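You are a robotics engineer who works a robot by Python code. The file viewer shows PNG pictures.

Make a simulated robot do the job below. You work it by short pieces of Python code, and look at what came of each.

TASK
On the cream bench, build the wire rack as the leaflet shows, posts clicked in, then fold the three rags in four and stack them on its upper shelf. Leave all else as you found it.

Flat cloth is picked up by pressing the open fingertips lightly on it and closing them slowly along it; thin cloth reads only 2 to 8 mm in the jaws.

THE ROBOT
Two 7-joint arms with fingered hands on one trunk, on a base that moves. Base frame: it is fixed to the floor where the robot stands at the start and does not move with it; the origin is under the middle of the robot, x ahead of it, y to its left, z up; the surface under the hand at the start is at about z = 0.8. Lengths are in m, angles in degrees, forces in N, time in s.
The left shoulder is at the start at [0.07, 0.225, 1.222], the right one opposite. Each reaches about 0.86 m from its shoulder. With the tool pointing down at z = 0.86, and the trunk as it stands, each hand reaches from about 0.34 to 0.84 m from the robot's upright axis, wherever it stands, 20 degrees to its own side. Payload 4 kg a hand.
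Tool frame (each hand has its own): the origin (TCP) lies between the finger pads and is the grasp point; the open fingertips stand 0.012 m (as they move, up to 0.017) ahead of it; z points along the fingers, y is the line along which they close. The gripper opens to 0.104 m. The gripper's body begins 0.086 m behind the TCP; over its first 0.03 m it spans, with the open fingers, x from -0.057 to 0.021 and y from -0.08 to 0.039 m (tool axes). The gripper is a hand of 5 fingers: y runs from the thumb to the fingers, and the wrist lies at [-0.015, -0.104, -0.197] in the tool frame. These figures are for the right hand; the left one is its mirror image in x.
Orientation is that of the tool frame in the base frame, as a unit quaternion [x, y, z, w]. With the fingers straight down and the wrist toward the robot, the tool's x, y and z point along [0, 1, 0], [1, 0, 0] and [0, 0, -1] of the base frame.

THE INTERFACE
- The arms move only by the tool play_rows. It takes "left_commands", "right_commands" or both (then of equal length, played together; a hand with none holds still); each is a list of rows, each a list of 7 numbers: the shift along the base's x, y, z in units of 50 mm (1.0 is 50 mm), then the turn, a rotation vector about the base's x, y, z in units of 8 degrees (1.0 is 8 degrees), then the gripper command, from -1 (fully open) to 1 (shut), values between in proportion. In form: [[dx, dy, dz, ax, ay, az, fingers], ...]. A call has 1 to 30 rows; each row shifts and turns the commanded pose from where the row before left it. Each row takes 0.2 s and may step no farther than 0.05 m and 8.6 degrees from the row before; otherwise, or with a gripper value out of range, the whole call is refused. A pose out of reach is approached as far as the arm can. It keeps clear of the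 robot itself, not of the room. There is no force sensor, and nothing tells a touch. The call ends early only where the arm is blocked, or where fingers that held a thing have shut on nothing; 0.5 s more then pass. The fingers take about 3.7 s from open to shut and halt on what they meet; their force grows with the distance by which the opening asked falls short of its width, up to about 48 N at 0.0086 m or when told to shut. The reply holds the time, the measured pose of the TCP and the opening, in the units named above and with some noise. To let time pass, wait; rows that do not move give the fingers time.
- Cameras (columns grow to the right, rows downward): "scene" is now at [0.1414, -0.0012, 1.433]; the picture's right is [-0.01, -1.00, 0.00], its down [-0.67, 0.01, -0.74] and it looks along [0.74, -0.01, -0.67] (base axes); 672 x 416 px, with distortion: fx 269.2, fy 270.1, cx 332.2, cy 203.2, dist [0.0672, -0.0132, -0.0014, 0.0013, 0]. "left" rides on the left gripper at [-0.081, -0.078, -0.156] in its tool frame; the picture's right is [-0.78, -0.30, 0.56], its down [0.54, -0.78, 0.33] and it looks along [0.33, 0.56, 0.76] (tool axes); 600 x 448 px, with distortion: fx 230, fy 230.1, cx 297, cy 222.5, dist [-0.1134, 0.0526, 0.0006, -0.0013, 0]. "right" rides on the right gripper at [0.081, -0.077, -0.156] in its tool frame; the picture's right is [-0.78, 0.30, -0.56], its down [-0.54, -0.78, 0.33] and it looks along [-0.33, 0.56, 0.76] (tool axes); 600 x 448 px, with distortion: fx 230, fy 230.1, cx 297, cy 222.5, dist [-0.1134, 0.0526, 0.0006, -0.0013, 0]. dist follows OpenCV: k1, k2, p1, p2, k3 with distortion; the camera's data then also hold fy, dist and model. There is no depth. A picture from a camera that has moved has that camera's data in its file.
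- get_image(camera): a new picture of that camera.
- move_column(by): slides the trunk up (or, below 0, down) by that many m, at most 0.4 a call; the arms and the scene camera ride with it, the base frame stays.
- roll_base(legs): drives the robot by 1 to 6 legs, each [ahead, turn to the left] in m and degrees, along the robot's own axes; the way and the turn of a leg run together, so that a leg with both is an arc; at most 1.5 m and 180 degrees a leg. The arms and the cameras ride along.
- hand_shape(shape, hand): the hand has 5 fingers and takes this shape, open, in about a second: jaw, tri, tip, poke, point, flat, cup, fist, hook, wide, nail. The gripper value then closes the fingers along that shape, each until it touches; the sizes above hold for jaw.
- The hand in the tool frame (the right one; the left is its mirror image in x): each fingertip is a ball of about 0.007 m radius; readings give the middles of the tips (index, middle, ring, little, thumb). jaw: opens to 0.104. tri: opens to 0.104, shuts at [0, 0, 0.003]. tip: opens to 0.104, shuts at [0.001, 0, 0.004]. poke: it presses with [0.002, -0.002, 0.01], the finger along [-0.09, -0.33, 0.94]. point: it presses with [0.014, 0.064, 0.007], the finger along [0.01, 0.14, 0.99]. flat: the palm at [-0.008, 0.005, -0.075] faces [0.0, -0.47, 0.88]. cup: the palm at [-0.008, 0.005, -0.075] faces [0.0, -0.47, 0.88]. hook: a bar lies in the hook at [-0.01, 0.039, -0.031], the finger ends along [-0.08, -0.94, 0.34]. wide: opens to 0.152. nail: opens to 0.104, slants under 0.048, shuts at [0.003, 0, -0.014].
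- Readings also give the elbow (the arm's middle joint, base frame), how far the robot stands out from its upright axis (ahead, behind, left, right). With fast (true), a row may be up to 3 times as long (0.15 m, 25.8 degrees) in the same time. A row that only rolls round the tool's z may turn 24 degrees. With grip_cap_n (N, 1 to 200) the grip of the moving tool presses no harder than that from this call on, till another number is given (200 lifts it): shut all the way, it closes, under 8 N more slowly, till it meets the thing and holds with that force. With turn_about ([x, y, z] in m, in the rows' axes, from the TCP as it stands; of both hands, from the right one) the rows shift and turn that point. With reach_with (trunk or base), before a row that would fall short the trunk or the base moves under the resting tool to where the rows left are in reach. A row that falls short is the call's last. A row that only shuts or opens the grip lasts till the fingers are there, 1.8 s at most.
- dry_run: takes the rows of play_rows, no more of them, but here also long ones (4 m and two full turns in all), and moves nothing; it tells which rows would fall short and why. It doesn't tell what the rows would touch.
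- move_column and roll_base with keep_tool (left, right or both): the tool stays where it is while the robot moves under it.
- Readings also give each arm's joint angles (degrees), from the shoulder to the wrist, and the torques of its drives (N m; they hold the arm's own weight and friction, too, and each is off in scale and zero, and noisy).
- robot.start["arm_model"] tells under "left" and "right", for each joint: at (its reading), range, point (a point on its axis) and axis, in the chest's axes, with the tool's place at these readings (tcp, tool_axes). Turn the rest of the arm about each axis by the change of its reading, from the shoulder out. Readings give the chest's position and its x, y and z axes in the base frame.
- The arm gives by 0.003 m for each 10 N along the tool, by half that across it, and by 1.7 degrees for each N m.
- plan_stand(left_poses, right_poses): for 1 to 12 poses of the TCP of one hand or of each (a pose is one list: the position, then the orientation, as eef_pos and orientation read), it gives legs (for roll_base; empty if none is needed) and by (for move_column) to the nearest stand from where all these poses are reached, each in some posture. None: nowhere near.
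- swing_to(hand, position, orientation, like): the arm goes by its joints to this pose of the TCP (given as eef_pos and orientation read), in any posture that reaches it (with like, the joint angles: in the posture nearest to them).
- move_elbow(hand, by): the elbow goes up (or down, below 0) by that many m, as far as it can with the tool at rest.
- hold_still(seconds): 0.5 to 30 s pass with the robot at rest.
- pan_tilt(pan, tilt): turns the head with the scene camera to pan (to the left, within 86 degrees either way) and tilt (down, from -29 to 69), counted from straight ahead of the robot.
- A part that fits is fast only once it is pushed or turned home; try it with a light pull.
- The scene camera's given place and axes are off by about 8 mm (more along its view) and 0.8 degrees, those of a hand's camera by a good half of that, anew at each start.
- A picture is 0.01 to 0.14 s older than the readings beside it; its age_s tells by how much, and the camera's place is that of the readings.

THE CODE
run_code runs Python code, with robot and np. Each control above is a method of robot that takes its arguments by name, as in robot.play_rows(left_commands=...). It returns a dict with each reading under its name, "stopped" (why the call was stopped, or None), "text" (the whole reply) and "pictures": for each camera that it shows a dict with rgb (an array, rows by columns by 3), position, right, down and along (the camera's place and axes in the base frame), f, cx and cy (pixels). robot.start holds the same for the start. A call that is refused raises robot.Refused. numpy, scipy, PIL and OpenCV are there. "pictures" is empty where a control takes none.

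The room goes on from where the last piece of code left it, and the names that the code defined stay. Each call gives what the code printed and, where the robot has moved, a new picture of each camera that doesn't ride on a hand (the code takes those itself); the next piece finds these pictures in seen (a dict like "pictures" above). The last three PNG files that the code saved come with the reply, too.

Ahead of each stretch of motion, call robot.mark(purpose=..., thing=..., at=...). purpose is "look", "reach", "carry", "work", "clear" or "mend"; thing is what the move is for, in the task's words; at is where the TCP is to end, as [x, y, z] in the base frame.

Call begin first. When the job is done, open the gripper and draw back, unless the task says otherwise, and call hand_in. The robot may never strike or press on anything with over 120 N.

Request:
begin()

```text
The code runs in /workdir/runs/start0.
time: 0.0
left_eef_pos: [0.5525, 0.1764, 1.0238]
left_orientation: [0.707, 0.708, -0.001, 0.001]
left_gripper_width: 0.1037
left_shape: jaw
left_fingertips: [[-0.0061, 0.0577, 0.0029], [0.0114, 0.0588, 0.0041], [0.0284, 0.0593, -0.0001], [0.0433, 0.0569, -0.0192], [0.0006, -0.059, 0.0018]]
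left_joint angles: [53.2, 37.9, -43.3, 114.7, 38.7, -97.7, 49.1]
left_joint torques: [13.08, 2.09, 9.71, 1.25, -0.6, 0.29, -0.17]
left_elbow: [0.294, 0.417, 1.073]
right_eef_pos: [0.5076, -0.2587, 0.942]
right_orientation: [0.707, 0.707, -0.001, -0.001]
right_gripper_width: 0.1037
right_shape: jaw
right_fingertips: [[0.0064, 0.0583, 0.0033], [-0.0106, 0.0592, 0.0039], [-0.0275, 0.0585, 0.0003], [-0.0436, 0.0571, -0.0197], [-0.0002, -0.0588, 0.0024]]
right_joint angles: [18.0, 27.3, -7.8, 121.8, 22.9, -96.9, 20.2]
right_joint torques: [15.23, 4.08, 4.7, 6.63, -0.26, 1.21, -0.02]
right_elbow: [0.18, -0.374, 0.948]
trunk travel left (down, up): [-0.717, 0.223]
robot x, y, heading: [-0.0013, -0.0016, -0.0]
stands out: [0.63, 0.27, 0.5, 0.45]
chest position: [0.0002, 0.0, 1.222]
chest axes: [[1.0, 0.0, -0.0002], [0.0, 1.0, 0.0], [0.0002, 0.0, 1.0]]
head pan, tilt: [-0.8, 42.2]
at 0 s; pictures: scene
```

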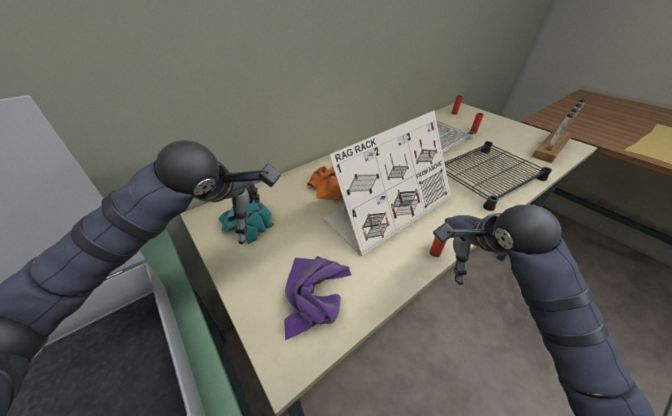

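```python
from PIL import Image
import cv2, os
print(os.getcwd())
print(robot.start.keys())
print(robot.start['arm_model'])
def save(p,name,scale=2,crop=None):
    im=Image.fromarray(p['rgb'] if isinstance(p,dict) else p)
    if crop: im=im.crop(crop)
    im=im.resize((int(im.width*scale),int(im.height*scale)),Image.LANCZOS)
    im.save(name)
r=robot.get_image(camera='scene'); S0=r['pictures']['scene']
print({k:v for k,v in S0.items() if k!='rgb'})
save(S0,'s.png',5,(310,80,610,270))
r=robot.get_image(camera='left'); L0=r['pictures']['left']; save(L0,'l.png')
r=robot.get_image(camera='right'); R0=r['pictures']['right']; save(R0,'r.png')
```

```text
/workdir/runs/start0
dict_keys(['stopped', 'text', 'time', 'left_eef_pos', 'left_orientation', 'left_gripper_width', 'left_shape', 'left_fingertips', 'left_joint angles', 'left_joint torques', 'left_elbow', 'right_eef_pos', 'right_orientation', 'right_gripper_width', 'right_shape', 'right_fingertips', 'right_joint angles', 'right_joint torques', 'right_elbow', 'trunk travel left (down, up)', 'robot x, y, heading', 'stands out', 'chest position', 'chest axes', 'head pan, tilt', 'pictures', 'arm_model'])
{'left': {'at': [53.17, 37.86, -43.27, 114.71, 38.73, -97.69, 49.1], 'range': [[-66.0, 170.0], [-23.0, 147.0], [-147.0, 147.0], [2.0, 144.0], [-164.0, 164.0], [-115.0, 115.0], [-172.0, 172.0]], 'point': [[0.0698, 0.155, 0.0001], [0.0698, 0.225, 0.0001], [0.1324, 0.2858, -0.0468], [0.2938, 0.4167, -0.1494], [0.3552, 0.3491, -0.1058], [0.4476, 0.1914, -0.0008], [0.4807, 0.1914, -0.0447]], 'axis': [[0.0, -1.0, 0.0], [0.5993, 0.0, 0.8005], [-0.632, -0.6138, 0.4731], [-0.053, -0.5748, -0.8165], [-0.4382, 0.7481, -0.4982], [-0.6027, -0.6558, -0.4546], [-0.6022, 0.0001, 0.7983]], 'slides': [False, False, False, False, False, False, False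], 'tcp': [0.5522, 0.1764, -0.198], 'tool_axes': [[-0.001, 1.0, -0.0009], [1.0, 0.001, 0.0005], [0.0005, -0.0009, -1.0]]}, 'right': {'at': [18.04, 27.26, -7.8, 121.76, 22.86, -96.9, 20.23], 'range': [[-66.0, 170.0], [-23.0, 147.0], [-147.0, 147.0], [2.0, 144.0], [-164.0, 164.0], [-115.0, 115.0], [-172.0, 172.0]], 'point': [[0.0698, -0.155, 0.0001], [0.0698, -0.225, 0.0001], [0.0971, -0.2703, -0.0836], [0.1799, -0.3737, -0.2739], [0.2614, -0.3461, -0.2206], [0.4031, -0.2737, -0.0824], [0.4362, -0.2737, -0.1263]], 'axis': [[0.0, -1.0, 0.0], [-0.9508, 0.0, -0.3099], [0.2755, -0.458, -0.8452], [-0.0116, -0.8808, 0.4734], [0.6723, 0.3436, 0.6557], [0.2769, -0.9382, 0.2078], [0.6008, 0.0002, -0.7994]], 'slides': [False, False, False, False, False, False, False], 'tcp': [0.5073, -0.2587, -0.2798], 'tool_axes': [[-0.0004, 1.0, 0.0], [1.0, 0.0004, -0.0013], [-0.0013, -0.0001, -1.0]]}}
{'position': array([ 1.414e-01, -1.200e-03,  1.433e+00]), 'right': array([-0.0138, -0.9999,  0.    ]), 'down': array([-0.6718,  0.0092, -0.7407]), 'along': array([ 0.7406, -0.0102, -0.6718]), 'f': 269.2, 'cx': 332.2, 'cy': 203.2, 'fy': 270.1, 'dist': array([ 0.0672, -0.0132, -0.0014,  0.0013,  0.    ]), 'model': 'radial', 'age_s': 0.028}
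at 0 s; pictures: s.png, l.png, r.png
```

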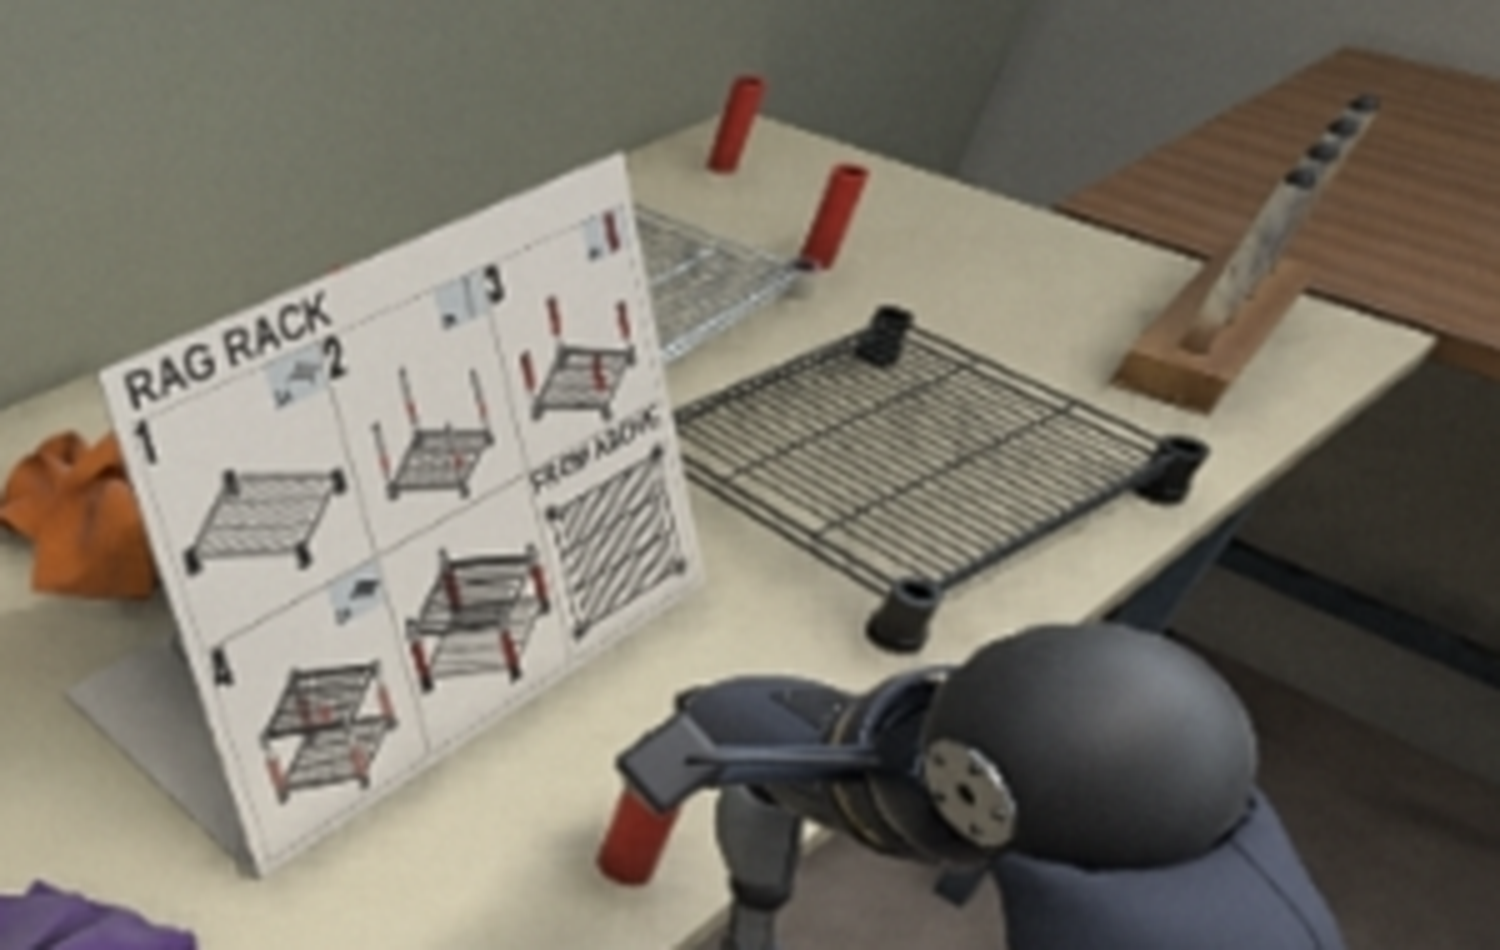

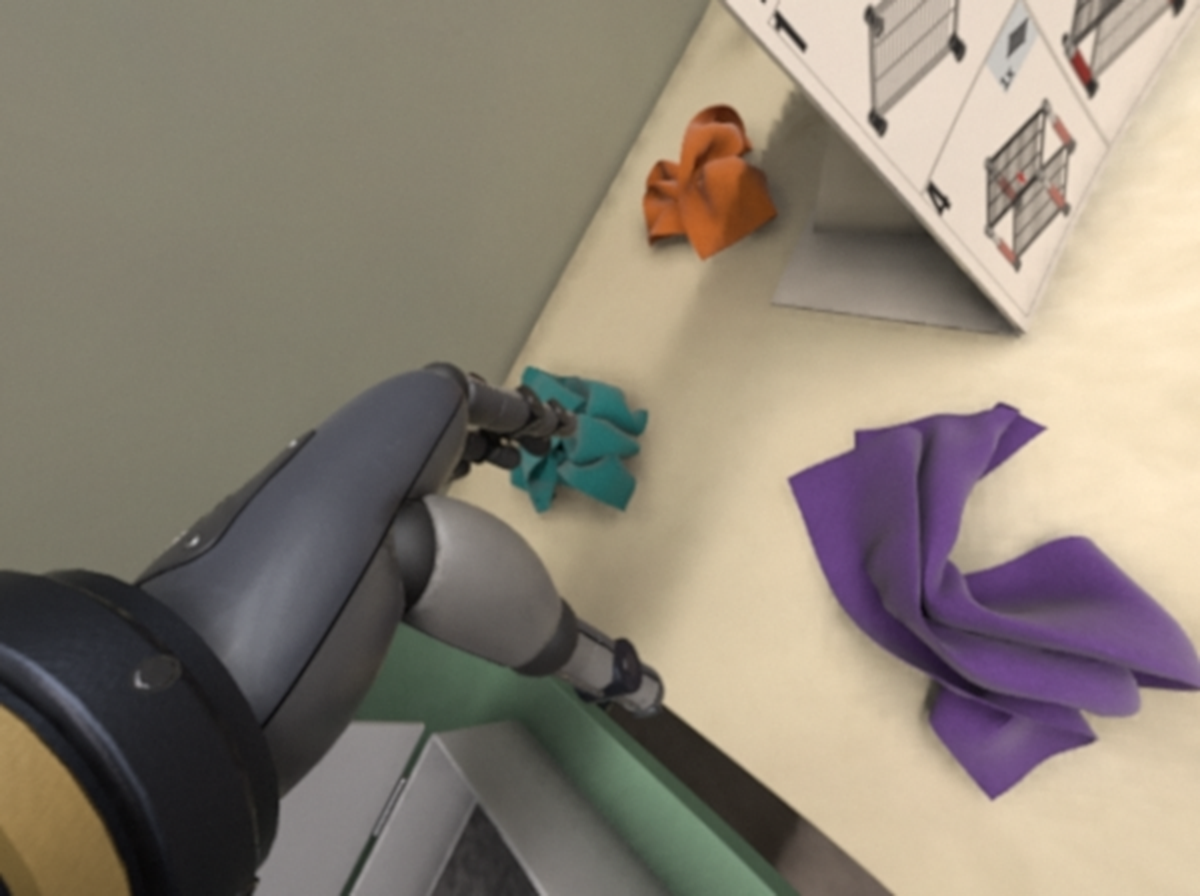

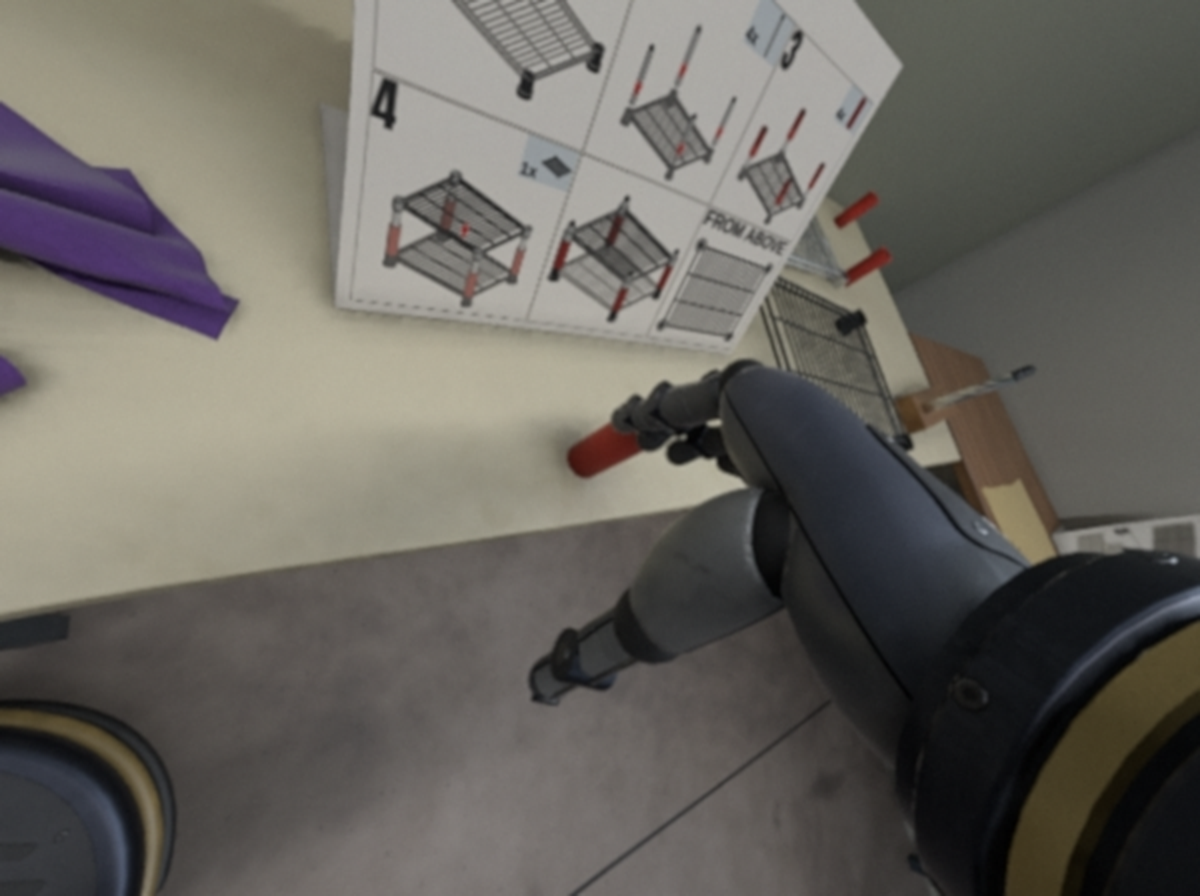

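```python
from scipy.spatial.transform import Rotation as Rot
def K(p): return np.array([[p['f'],0,p['cx']],[0,p.get('fy',p['f']),p['cy']],[0,0,1.]])
def Rc(p): return np.stack([p['right'],p['down'],p['along']],1)
def ray(p,u,v):
    x=cv2.undistortPointsIter(np.array([[[u,v]]],float),K(p),np.array(p['dist'],float),None,None,(3,100,1e-9))[0,0]
    d=Rc(p)@np.array([x[0],x[1],1.]); return d/np.linalg.norm(d)
def onz(p,u,v,z):
    d=ray(p,u,v); o=np.array(p['position']); return o+d*(z-o[2])/d[2]
def proj(p,P):
    P=np.asarray(P,float).reshape(-1,3); c=(P-p['position'])@Rc(p)
    x=c[:,0]/c[:,2]; y=c[:,1]/c[:,2]; k1,k2,p1,p2,k3=p['dist']; r2=x*x+y*y
    f=1+k1*r2+k2*r2**2+k3*r2**3
    xd=x*f+2*p1*x*y+p2*(r2+2*x*x); yd=y*f+p1*(r2+2*y*y)+2*p2*x*y
    return np.stack([p['f']*xd+p['cx'],p.get('fy',p['f'])*yd+p['cy']],1)
def tri(obs):
    A=np.zeros((3,3));b=np.zeros(3)
    for p,u,v in obs:
        d=ray(p,u,v);M=np.eye(3)-np.outer(d,d);A+=M;b+=M@p['position']
    X=np.linalg.solve(A,b)
    return X,[np.round(proj(p,X)[0]-[u,v],1) for p,u,v in obs]
np.set_printoptions(precision=4,suppress=True)
print(tri([(S0,362,254.5),(L0,512,166.5),(R0,168.5,153.5)]))
print(tri([(S0,451,196.5),(R0,367,176)]))
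print(tri([(S0,434.5,110.5),(R0,451,32.5)]))
for n,(u,v) in dict(c1=(276,415),c2=(597,148),c3=(465,104),c4=(181,213)).items(): print(n,onz(S0,u,v,0.8))
def avg(cam,n=8):
    ps=[robot.get_image(camera=cam)['pictures'][cam] for i in range(n)]
    p=dict(ps[-1]); p['rgb']=np.mean([q['rgb'].astype(float) for q in ps],0).round().astype(np.uint8)
    for k in ['position','right','down','along']: p[k]=np.mean([q[k] for q in ps],0)
    return p
S0=avg('scene');R0=avg('right');L0=avg('left')
save(R0,'r.png',5,(160,0,460,190)); save(S0,'s.png',9,(325,105,460,260)); save(L0,'l.png',5,(350,0,600,180))
```

```text
(array([ 0.6224, -0.0906,  0.7935]), [array([-1.4,  0.2]), array([ 1.6, -2.3]), array([0.3, 1.4])])
(array([ 0.8075, -0.3952,  0.8533]), [array([-0.3, -0.1]), array([0.3, 0.4])])
(array([ 0.965 , -0.3314,  1.0712]), [array([-0.2,  0. ]), array([0.3, 0.2])])
c1 [0.261  0.1011 0.8   ]
c2 [ 1.1673 -1.1319  0.8   ]
c3 [ 1.6581 -0.7707  0.8   ]
c4 [0.7975 0.4902 0.8   ]
at 0 s; pictures: r.png, s.png, l.png
```

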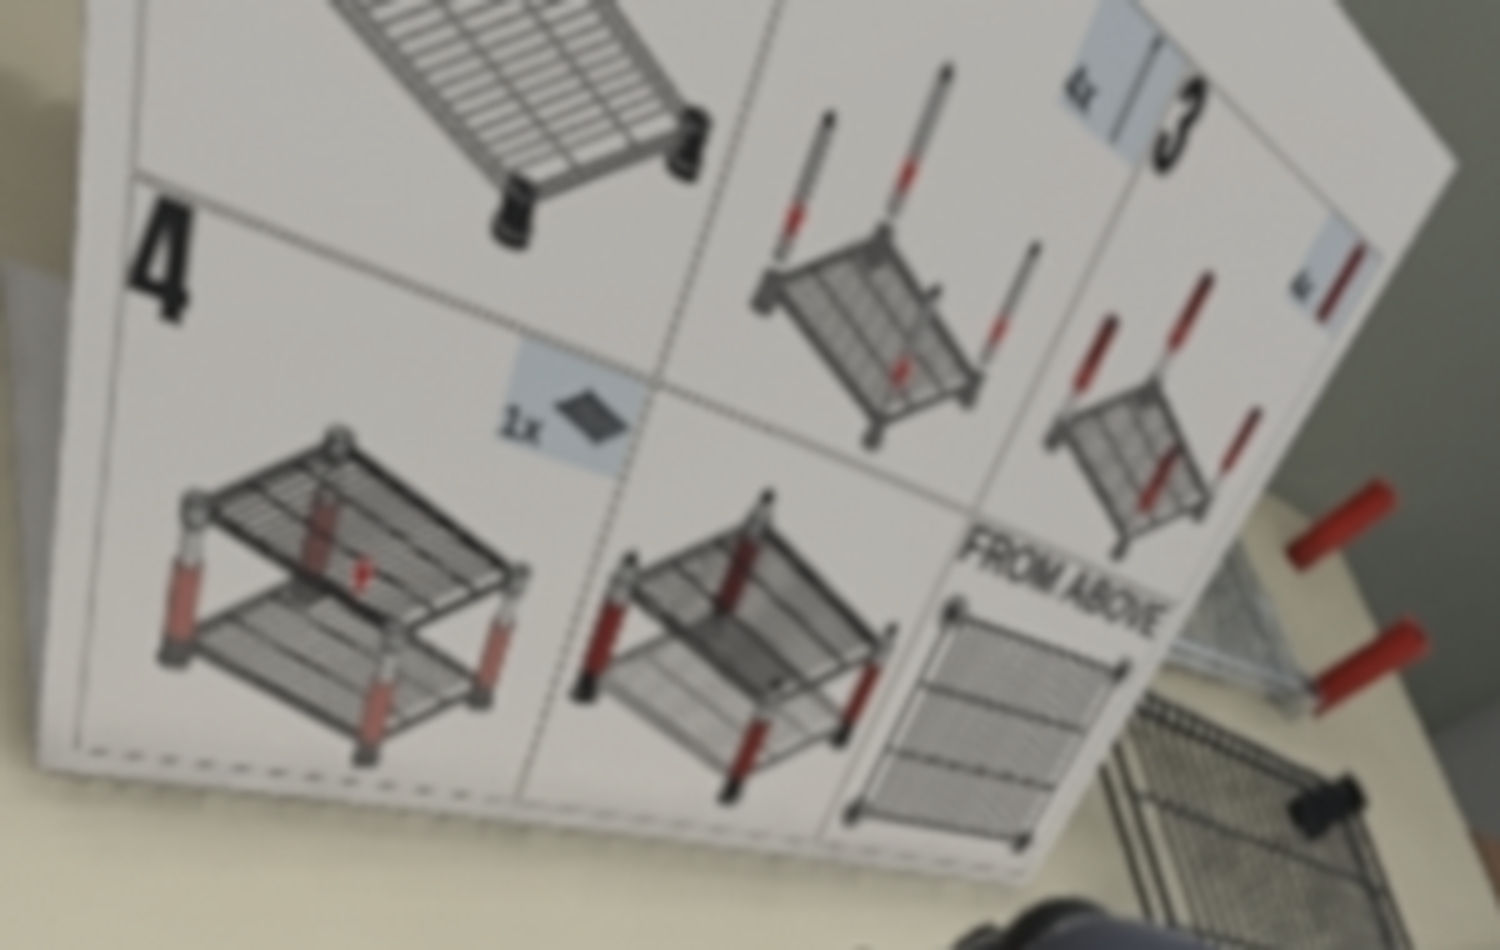

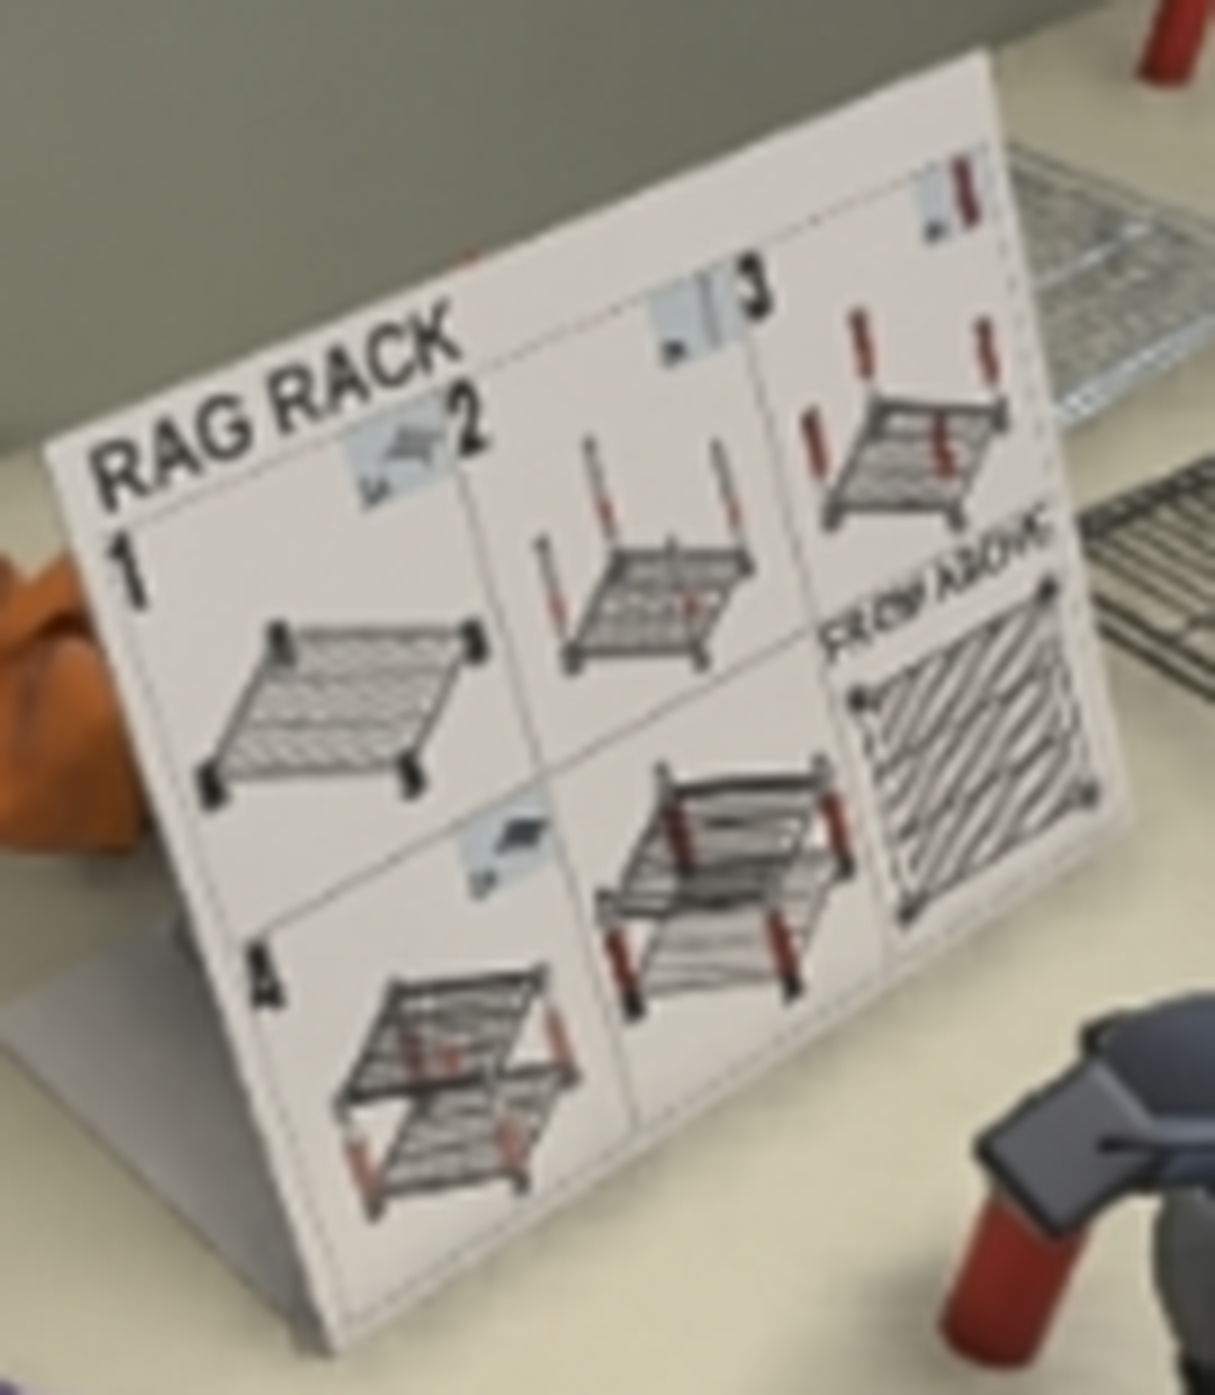

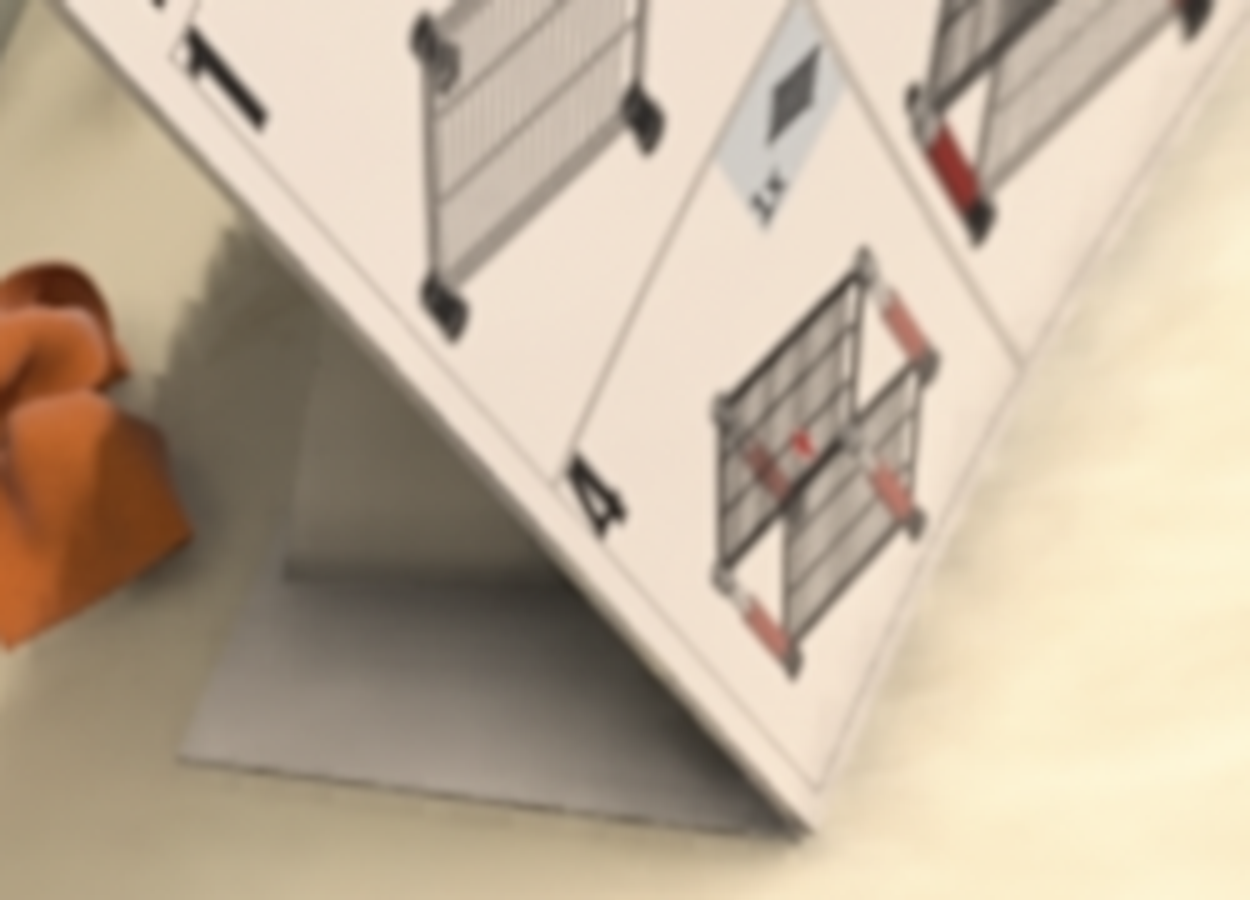

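```python
def topview(p,z,x0,x1,y0,y1,res=0.001,frame=None):
    # picture: up = frame v axis, right = frame u axis ; x->u, y->v
    us=np.arange(x0,x1,res); vs=np.arange(y1,y0,-res)
    U,V=np.meshgrid(us,vs)
    P=B2W(np.stack([U.ravel(),V.ravel(),np.full(U.size,z)],1))
    uv=proj(p,P); c=(P-p['position'])@np.array(p['along'])
    uv[c<0.02]=-10
    return cv2.remap(p['rgb'],uv[:,0].reshape(U.shape).astype(np.float32),uv[:,1].reshape(U.shape).astype(np.float32),cv2.INTER_CUBIC)
TH=np.radians(36.3); EU=np.array([np.sin(TH),-np.cos(TH),0]); EV=np.array([np.cos(TH),np.sin(TH),0]); EZ=np.array([0,0,1.])
ORG=np.array([0.261,0.101,0])
def B2W(P):
    P=np.asarray(P,float); return ORG+P@np.stack([EU,EV,EZ])
def W2B(P):
    return (np.asarray(P,float)-ORG)@np.stack([EU,EV,EZ]).T
def grid(im,x0,x1,y0,y1,res,step=0.1):
    im=np.ascontiguousarray(im)
    for u in np.arange(np.ceil(x0/step-1e-6)*step,x1,step):
        c=int(round((u-x0)/res)); ov=im.copy(); cv2.line(ov,(c,0),(c,im.shape[0]),(0,255,255),1); im=cv2.addWeighted(ov,0.35,im,0.65,0); cv2.putText(im,'%.2f'%u,(c+2,12),0,0.4,(255,255,0),1)
    for v in np.arange(np.ceil(y0/step-1e-6)*step,y1,step):
        c=int(round((y1-v)/res)); ov=im.copy(); cv2.line(ov,(0,c),(im.shape[1],c),(0,255,255),1); im=cv2.addWeighted(ov,0.35,im,0.65,0); cv2.putText(im,'%.2f'%v,(2,c-2),0,0.4,(255,255,0),1)
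    return im
def tv(p,z,x0,x1,y0,y1,res=0.001,name='t.png',step=0.1):
    im=topview(p,z,x0,x1,y0,y1,res)
    if step: im=grid(im,x0,x1,y0,y1,res,step)
    Image.fromarray(im).save(name); return im
tv(S0,0.8,-0.15,1.7,-0.2,0.8,0.0013)
robot.mark(purpose='look',thing='floor beside the cream bench',at=[0.5076,-0.2587,0.942])
r=robot.pan_tilt(pan=-70,tilt=45)
S1=avg('scene'); save(S1,'s.png',2)
```

```text
at 2 s; pictures: scene, t.png, s.png
```

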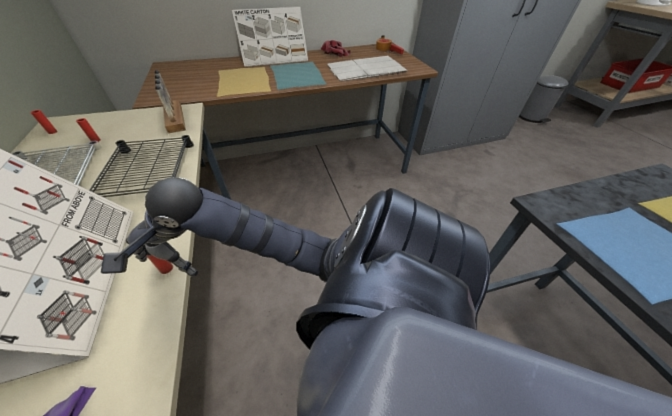

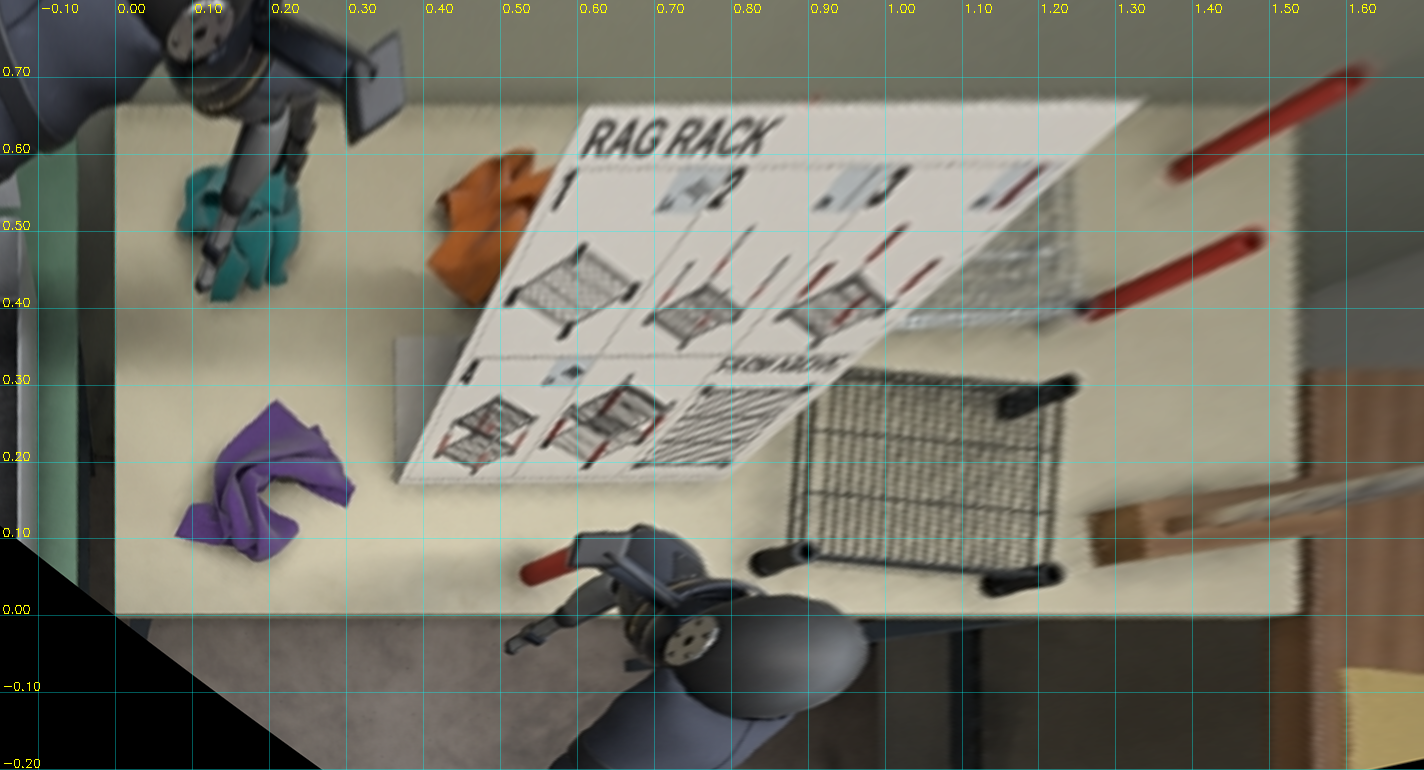

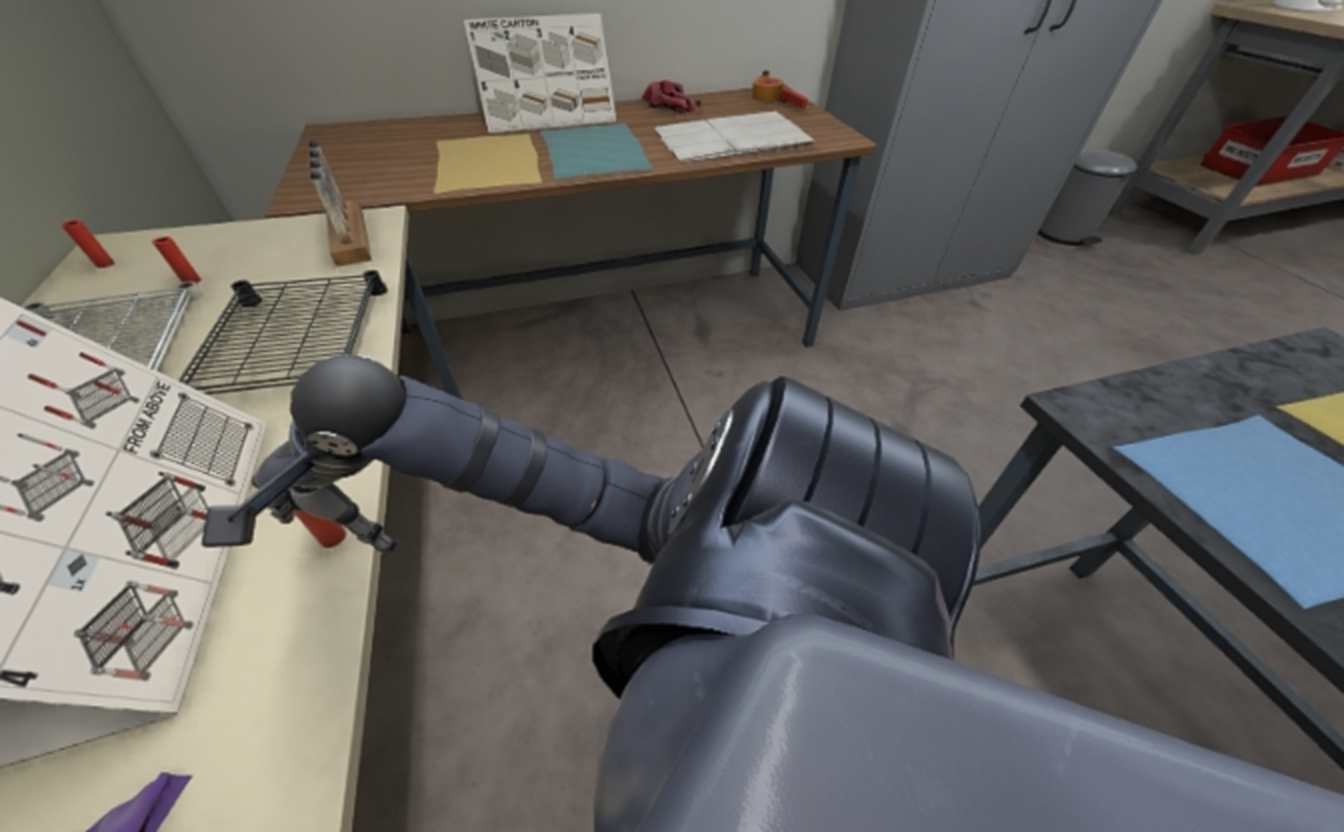

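```python
print(W2B([0,0,0]))
for n,(u,v) in dict(dark1=(512,200),dark2=(660,165),dark3=(672,340),wood1=(437,73),wood2=(205,104),cream=(203,103)).items(): print(n,W2B(onz(S1,u,v,0.8)),W2B(onz(S1,u,v,0.75)))
print('darkleg',W2B(onz(S1,540,287,0)),'woodleg',W2B(onz(S1,404,172,0)))
tv(S1,0.8,-0.8,2.3,-2,0.8,0.003,step=0.2)
print(robot.start['text'])
```

```text
[-0.0731 -0.2701  0.    ]
dark1 [ 0.4929 -0.9954  0.8   ] [ 0.5287 -1.0543  0.75  ]
dark2 [ 0.4972 -1.6004  0.8   ] [ 0.5334 -1.7074  0.75  ]
dark3 [ 0.0576 -0.9965  0.8   ] [ 0.0588 -1.0555  0.75  ]
wood1 [ 1.5309 -1.3541  0.8   ] [ 1.6494 -1.4416  0.75  ]
wood2 [ 1.4992 -0.0147  0.8   ] [1.6151 0.0044 0.75  ]
cream [ 1.513  -0.0049  0.8   ] [1.63  0.015 0.75 ]
darkleg [ 0.4539 -1.5786 -0.    ] woodleg [ 1.5946 -1.3408  0.    ]
time: 0.0
left_eef_pos: [0.5525, 0.1764, 1.0238]
left_orientation: [0.707, 0.708, -0.001, 0.001]
left_gripper_width: 0.1037
left_shape: jaw
left_fingertips: [[-0.0061, 0.0577, 0.0029], [0.0114, 0.0588, 0.0041], [0.0284, 0.0593, -0.0001], [0.0433, 0.0569, -0.0192], [0.0006, -0.059, 0.0018]]
left_joint angles: [53.2, 37.9, -43.3, 114.7, 38.7, -97.7, 49.1]
left_joint torques: [13.08, 2.09, 9.71, 1.25, -0.6, 0.29, -0.17]
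left_elbow: [0.294, 0.417, 1.073]
right_eef_pos: [0.5076, -0.2587, 0.942]
right_orientation: [0.707, 0.707, -0.001, -0.001]
right_gripper_width: 0.1037
right_shape: jaw
right_fingertips: [[0.0064, 0.0583, 0.0033], [-0.0106, 0.0592, 0.0039], [-0.0275, 0.0585, 0.0003], [-0.0436, 0.0571, -0.0197], [-0.0002, -0.0588, 0.0024]]
right_joint angles: [18.0, 27.3, -7.8, 121.8, 22.9, -96.9, 20.2]
right_joint torques: [15.23, 4.08, 4.7, 6.63, -0.26, 1.21, -0.02]
right_elbow: [0.18, -0.374, 0.948]
trunk travel left (down, up): [-0.717, 0.223]
robot x, y, heading: [-0.0013, -0.0016, -0.0]
stands out: [0.63, 0.27, 0.5, 0.45]
chest position: [0.0002, 0.0, 1.222]
chest axes: [[1.0, 0.0, -0.0002], [0.0, 1.0, 0.0], [0.0002, 0.0, 1.0]]
head pan, tilt: [-0.8, 42.2]
at 2 s; pictures: t.png
```

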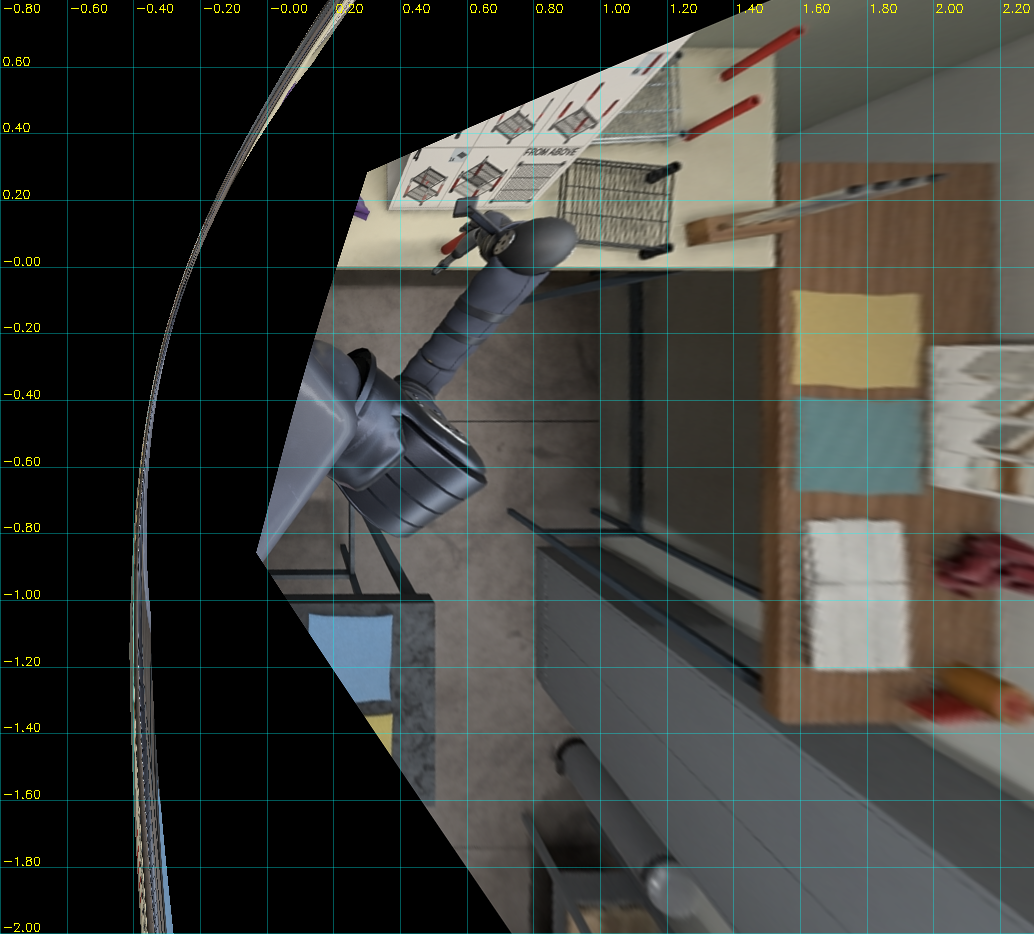

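```python
def brief(r):
    print('t',r['time'],'stopped',r['stopped'])
    for h in ['left','right']:
        print(h,'B',W2B(r[h+'_eef_pos']),'w',r[h+'_gripper_width'],'q',r[h+'_joint angles'],'elb',W2B(r[h+'_elbow']))
    x,y,hd=r['robot x, y, heading']; print('base',W2B([x,y,0])[:2],'hd',hd-np.degrees(TH),'chest z',r['chest position'][2])
robot.mark(purpose='reach',thing='posts of the wire rack',at=list(B2W([1.30,0.15,1.14])))
r=robot.move_column(by=0.2); brief(r)
r=robot.roll_base(legs=[[0,-69.5],[0.93,0],[0.33,105.8]]); brief(r)
r=robot.pan_tilt(pan=0,tilt=55)
S2=avg('scene'); save(S2,'s.png',2)
tv(S2,0.8,0.2,1.7,-0.2,0.8,0.001)
```

```text
t 4.8 stopped None
left B [0.112  0.28   1.2227] w 0.1037 q [53.1, 37.9, -43.3, 114.6, 38.6, -97.6, 49.1] elb [-0.2351  0.2137  1.272 ]
right B [ 0.436  -0.0138  1.1408] w 0.1037 q [17.9, 27.2, -7.8, 121.7, 22.8, -96.7, 20.2] elb [ 0.3343 -0.3473  1.148 ]
base [-0.0726 -0.2721] hd -36.3 chest z 1.4221
t 17.7 stopped None
left B [0.8984 0.2152 1.2238] w 0.1037 q [53.1, 37.8, -43.2, 114.7, 38.7, -97.8, 49.1] elb [ 0.6558 -0.0413  1.272 ]
right B [1.3327 0.1662 1.1423] w 0.1037 q [18.1, 27.3, -7.8, 121.8, 22.9, -96.9, 20.2] elb [ 1.4449 -0.163   1.148 ]
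base [ 1.0688 -0.3367] hd -0.5999999999999943 chest z 1.4221
at 19 s; pictures: scene, s.png, t.png
```

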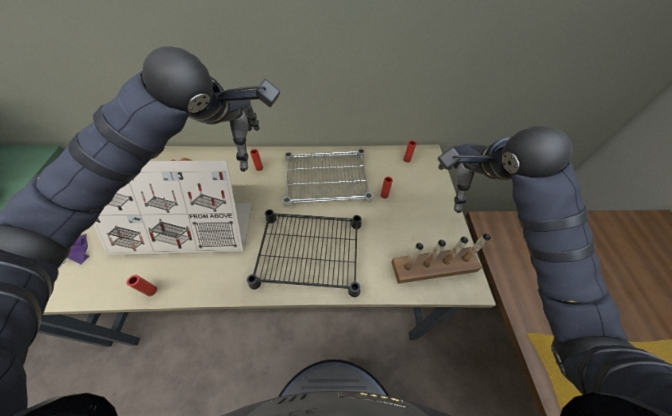

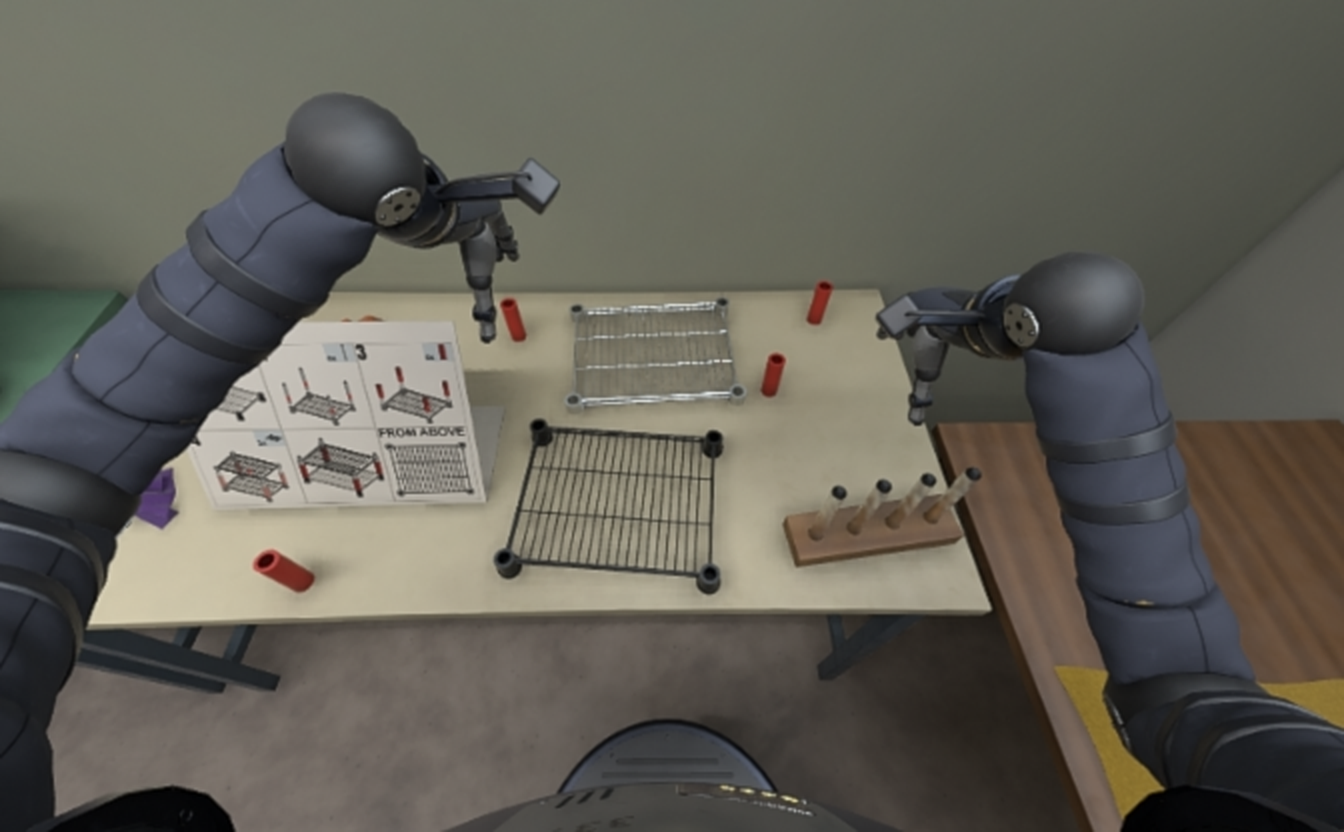

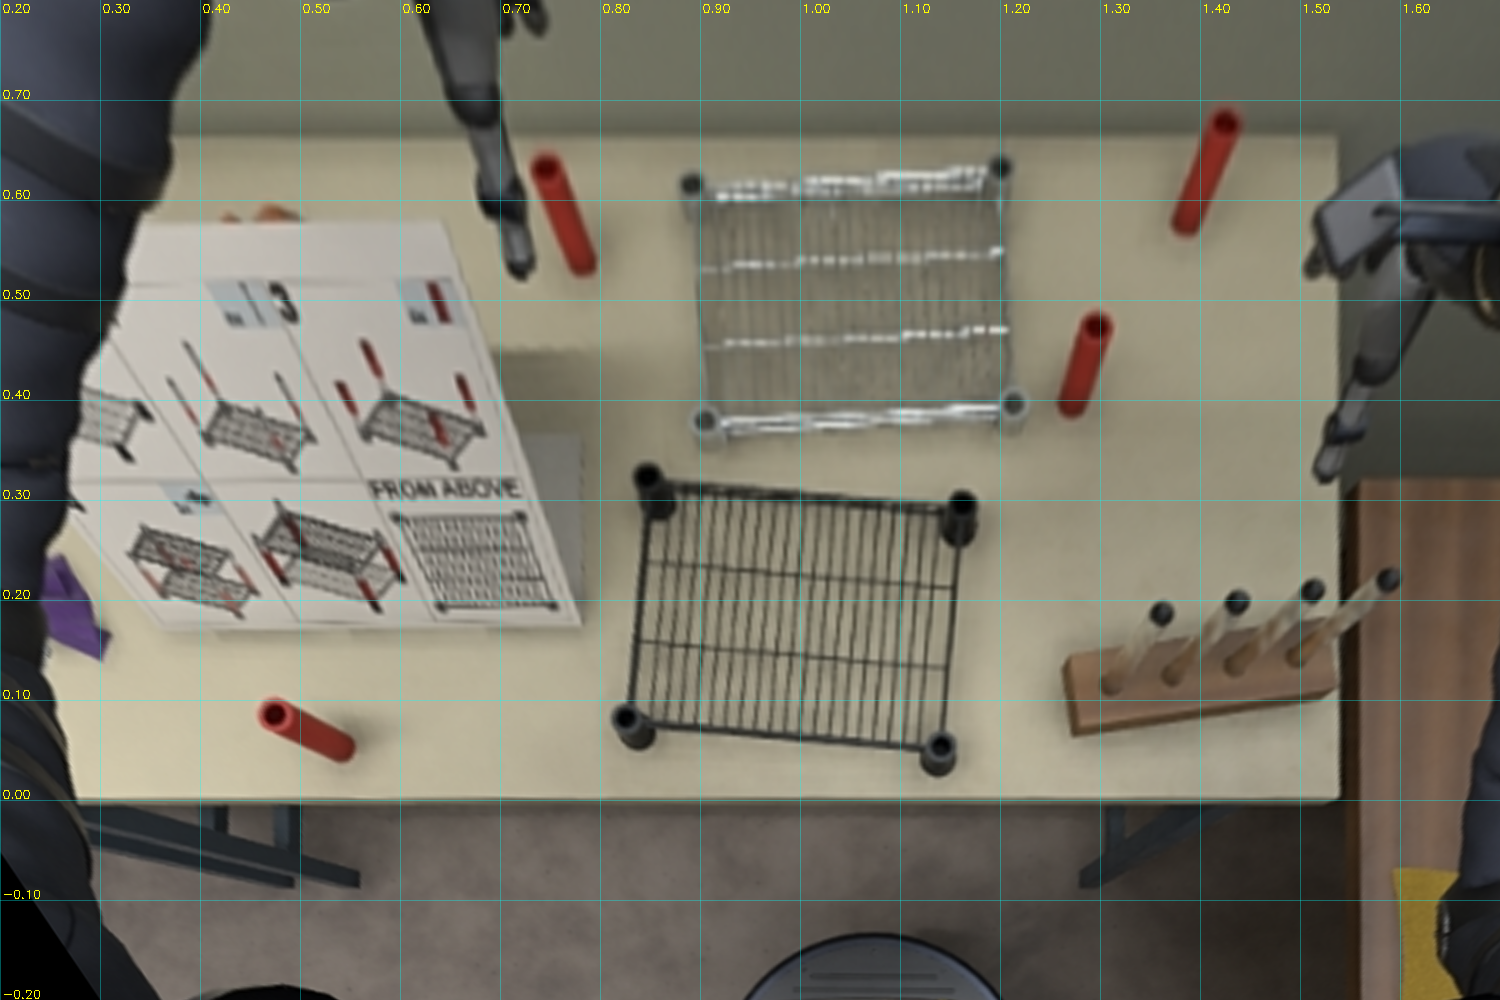

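```python
R2=avg('right');L2=avg('left')
save(R2,'r.png',2.5); save(L2,'l.png',2.5); save(S2,'s.png',6,(240,135,500,305))
```

```text
at 19 s; pictures: r.png, l.png, s.png
```

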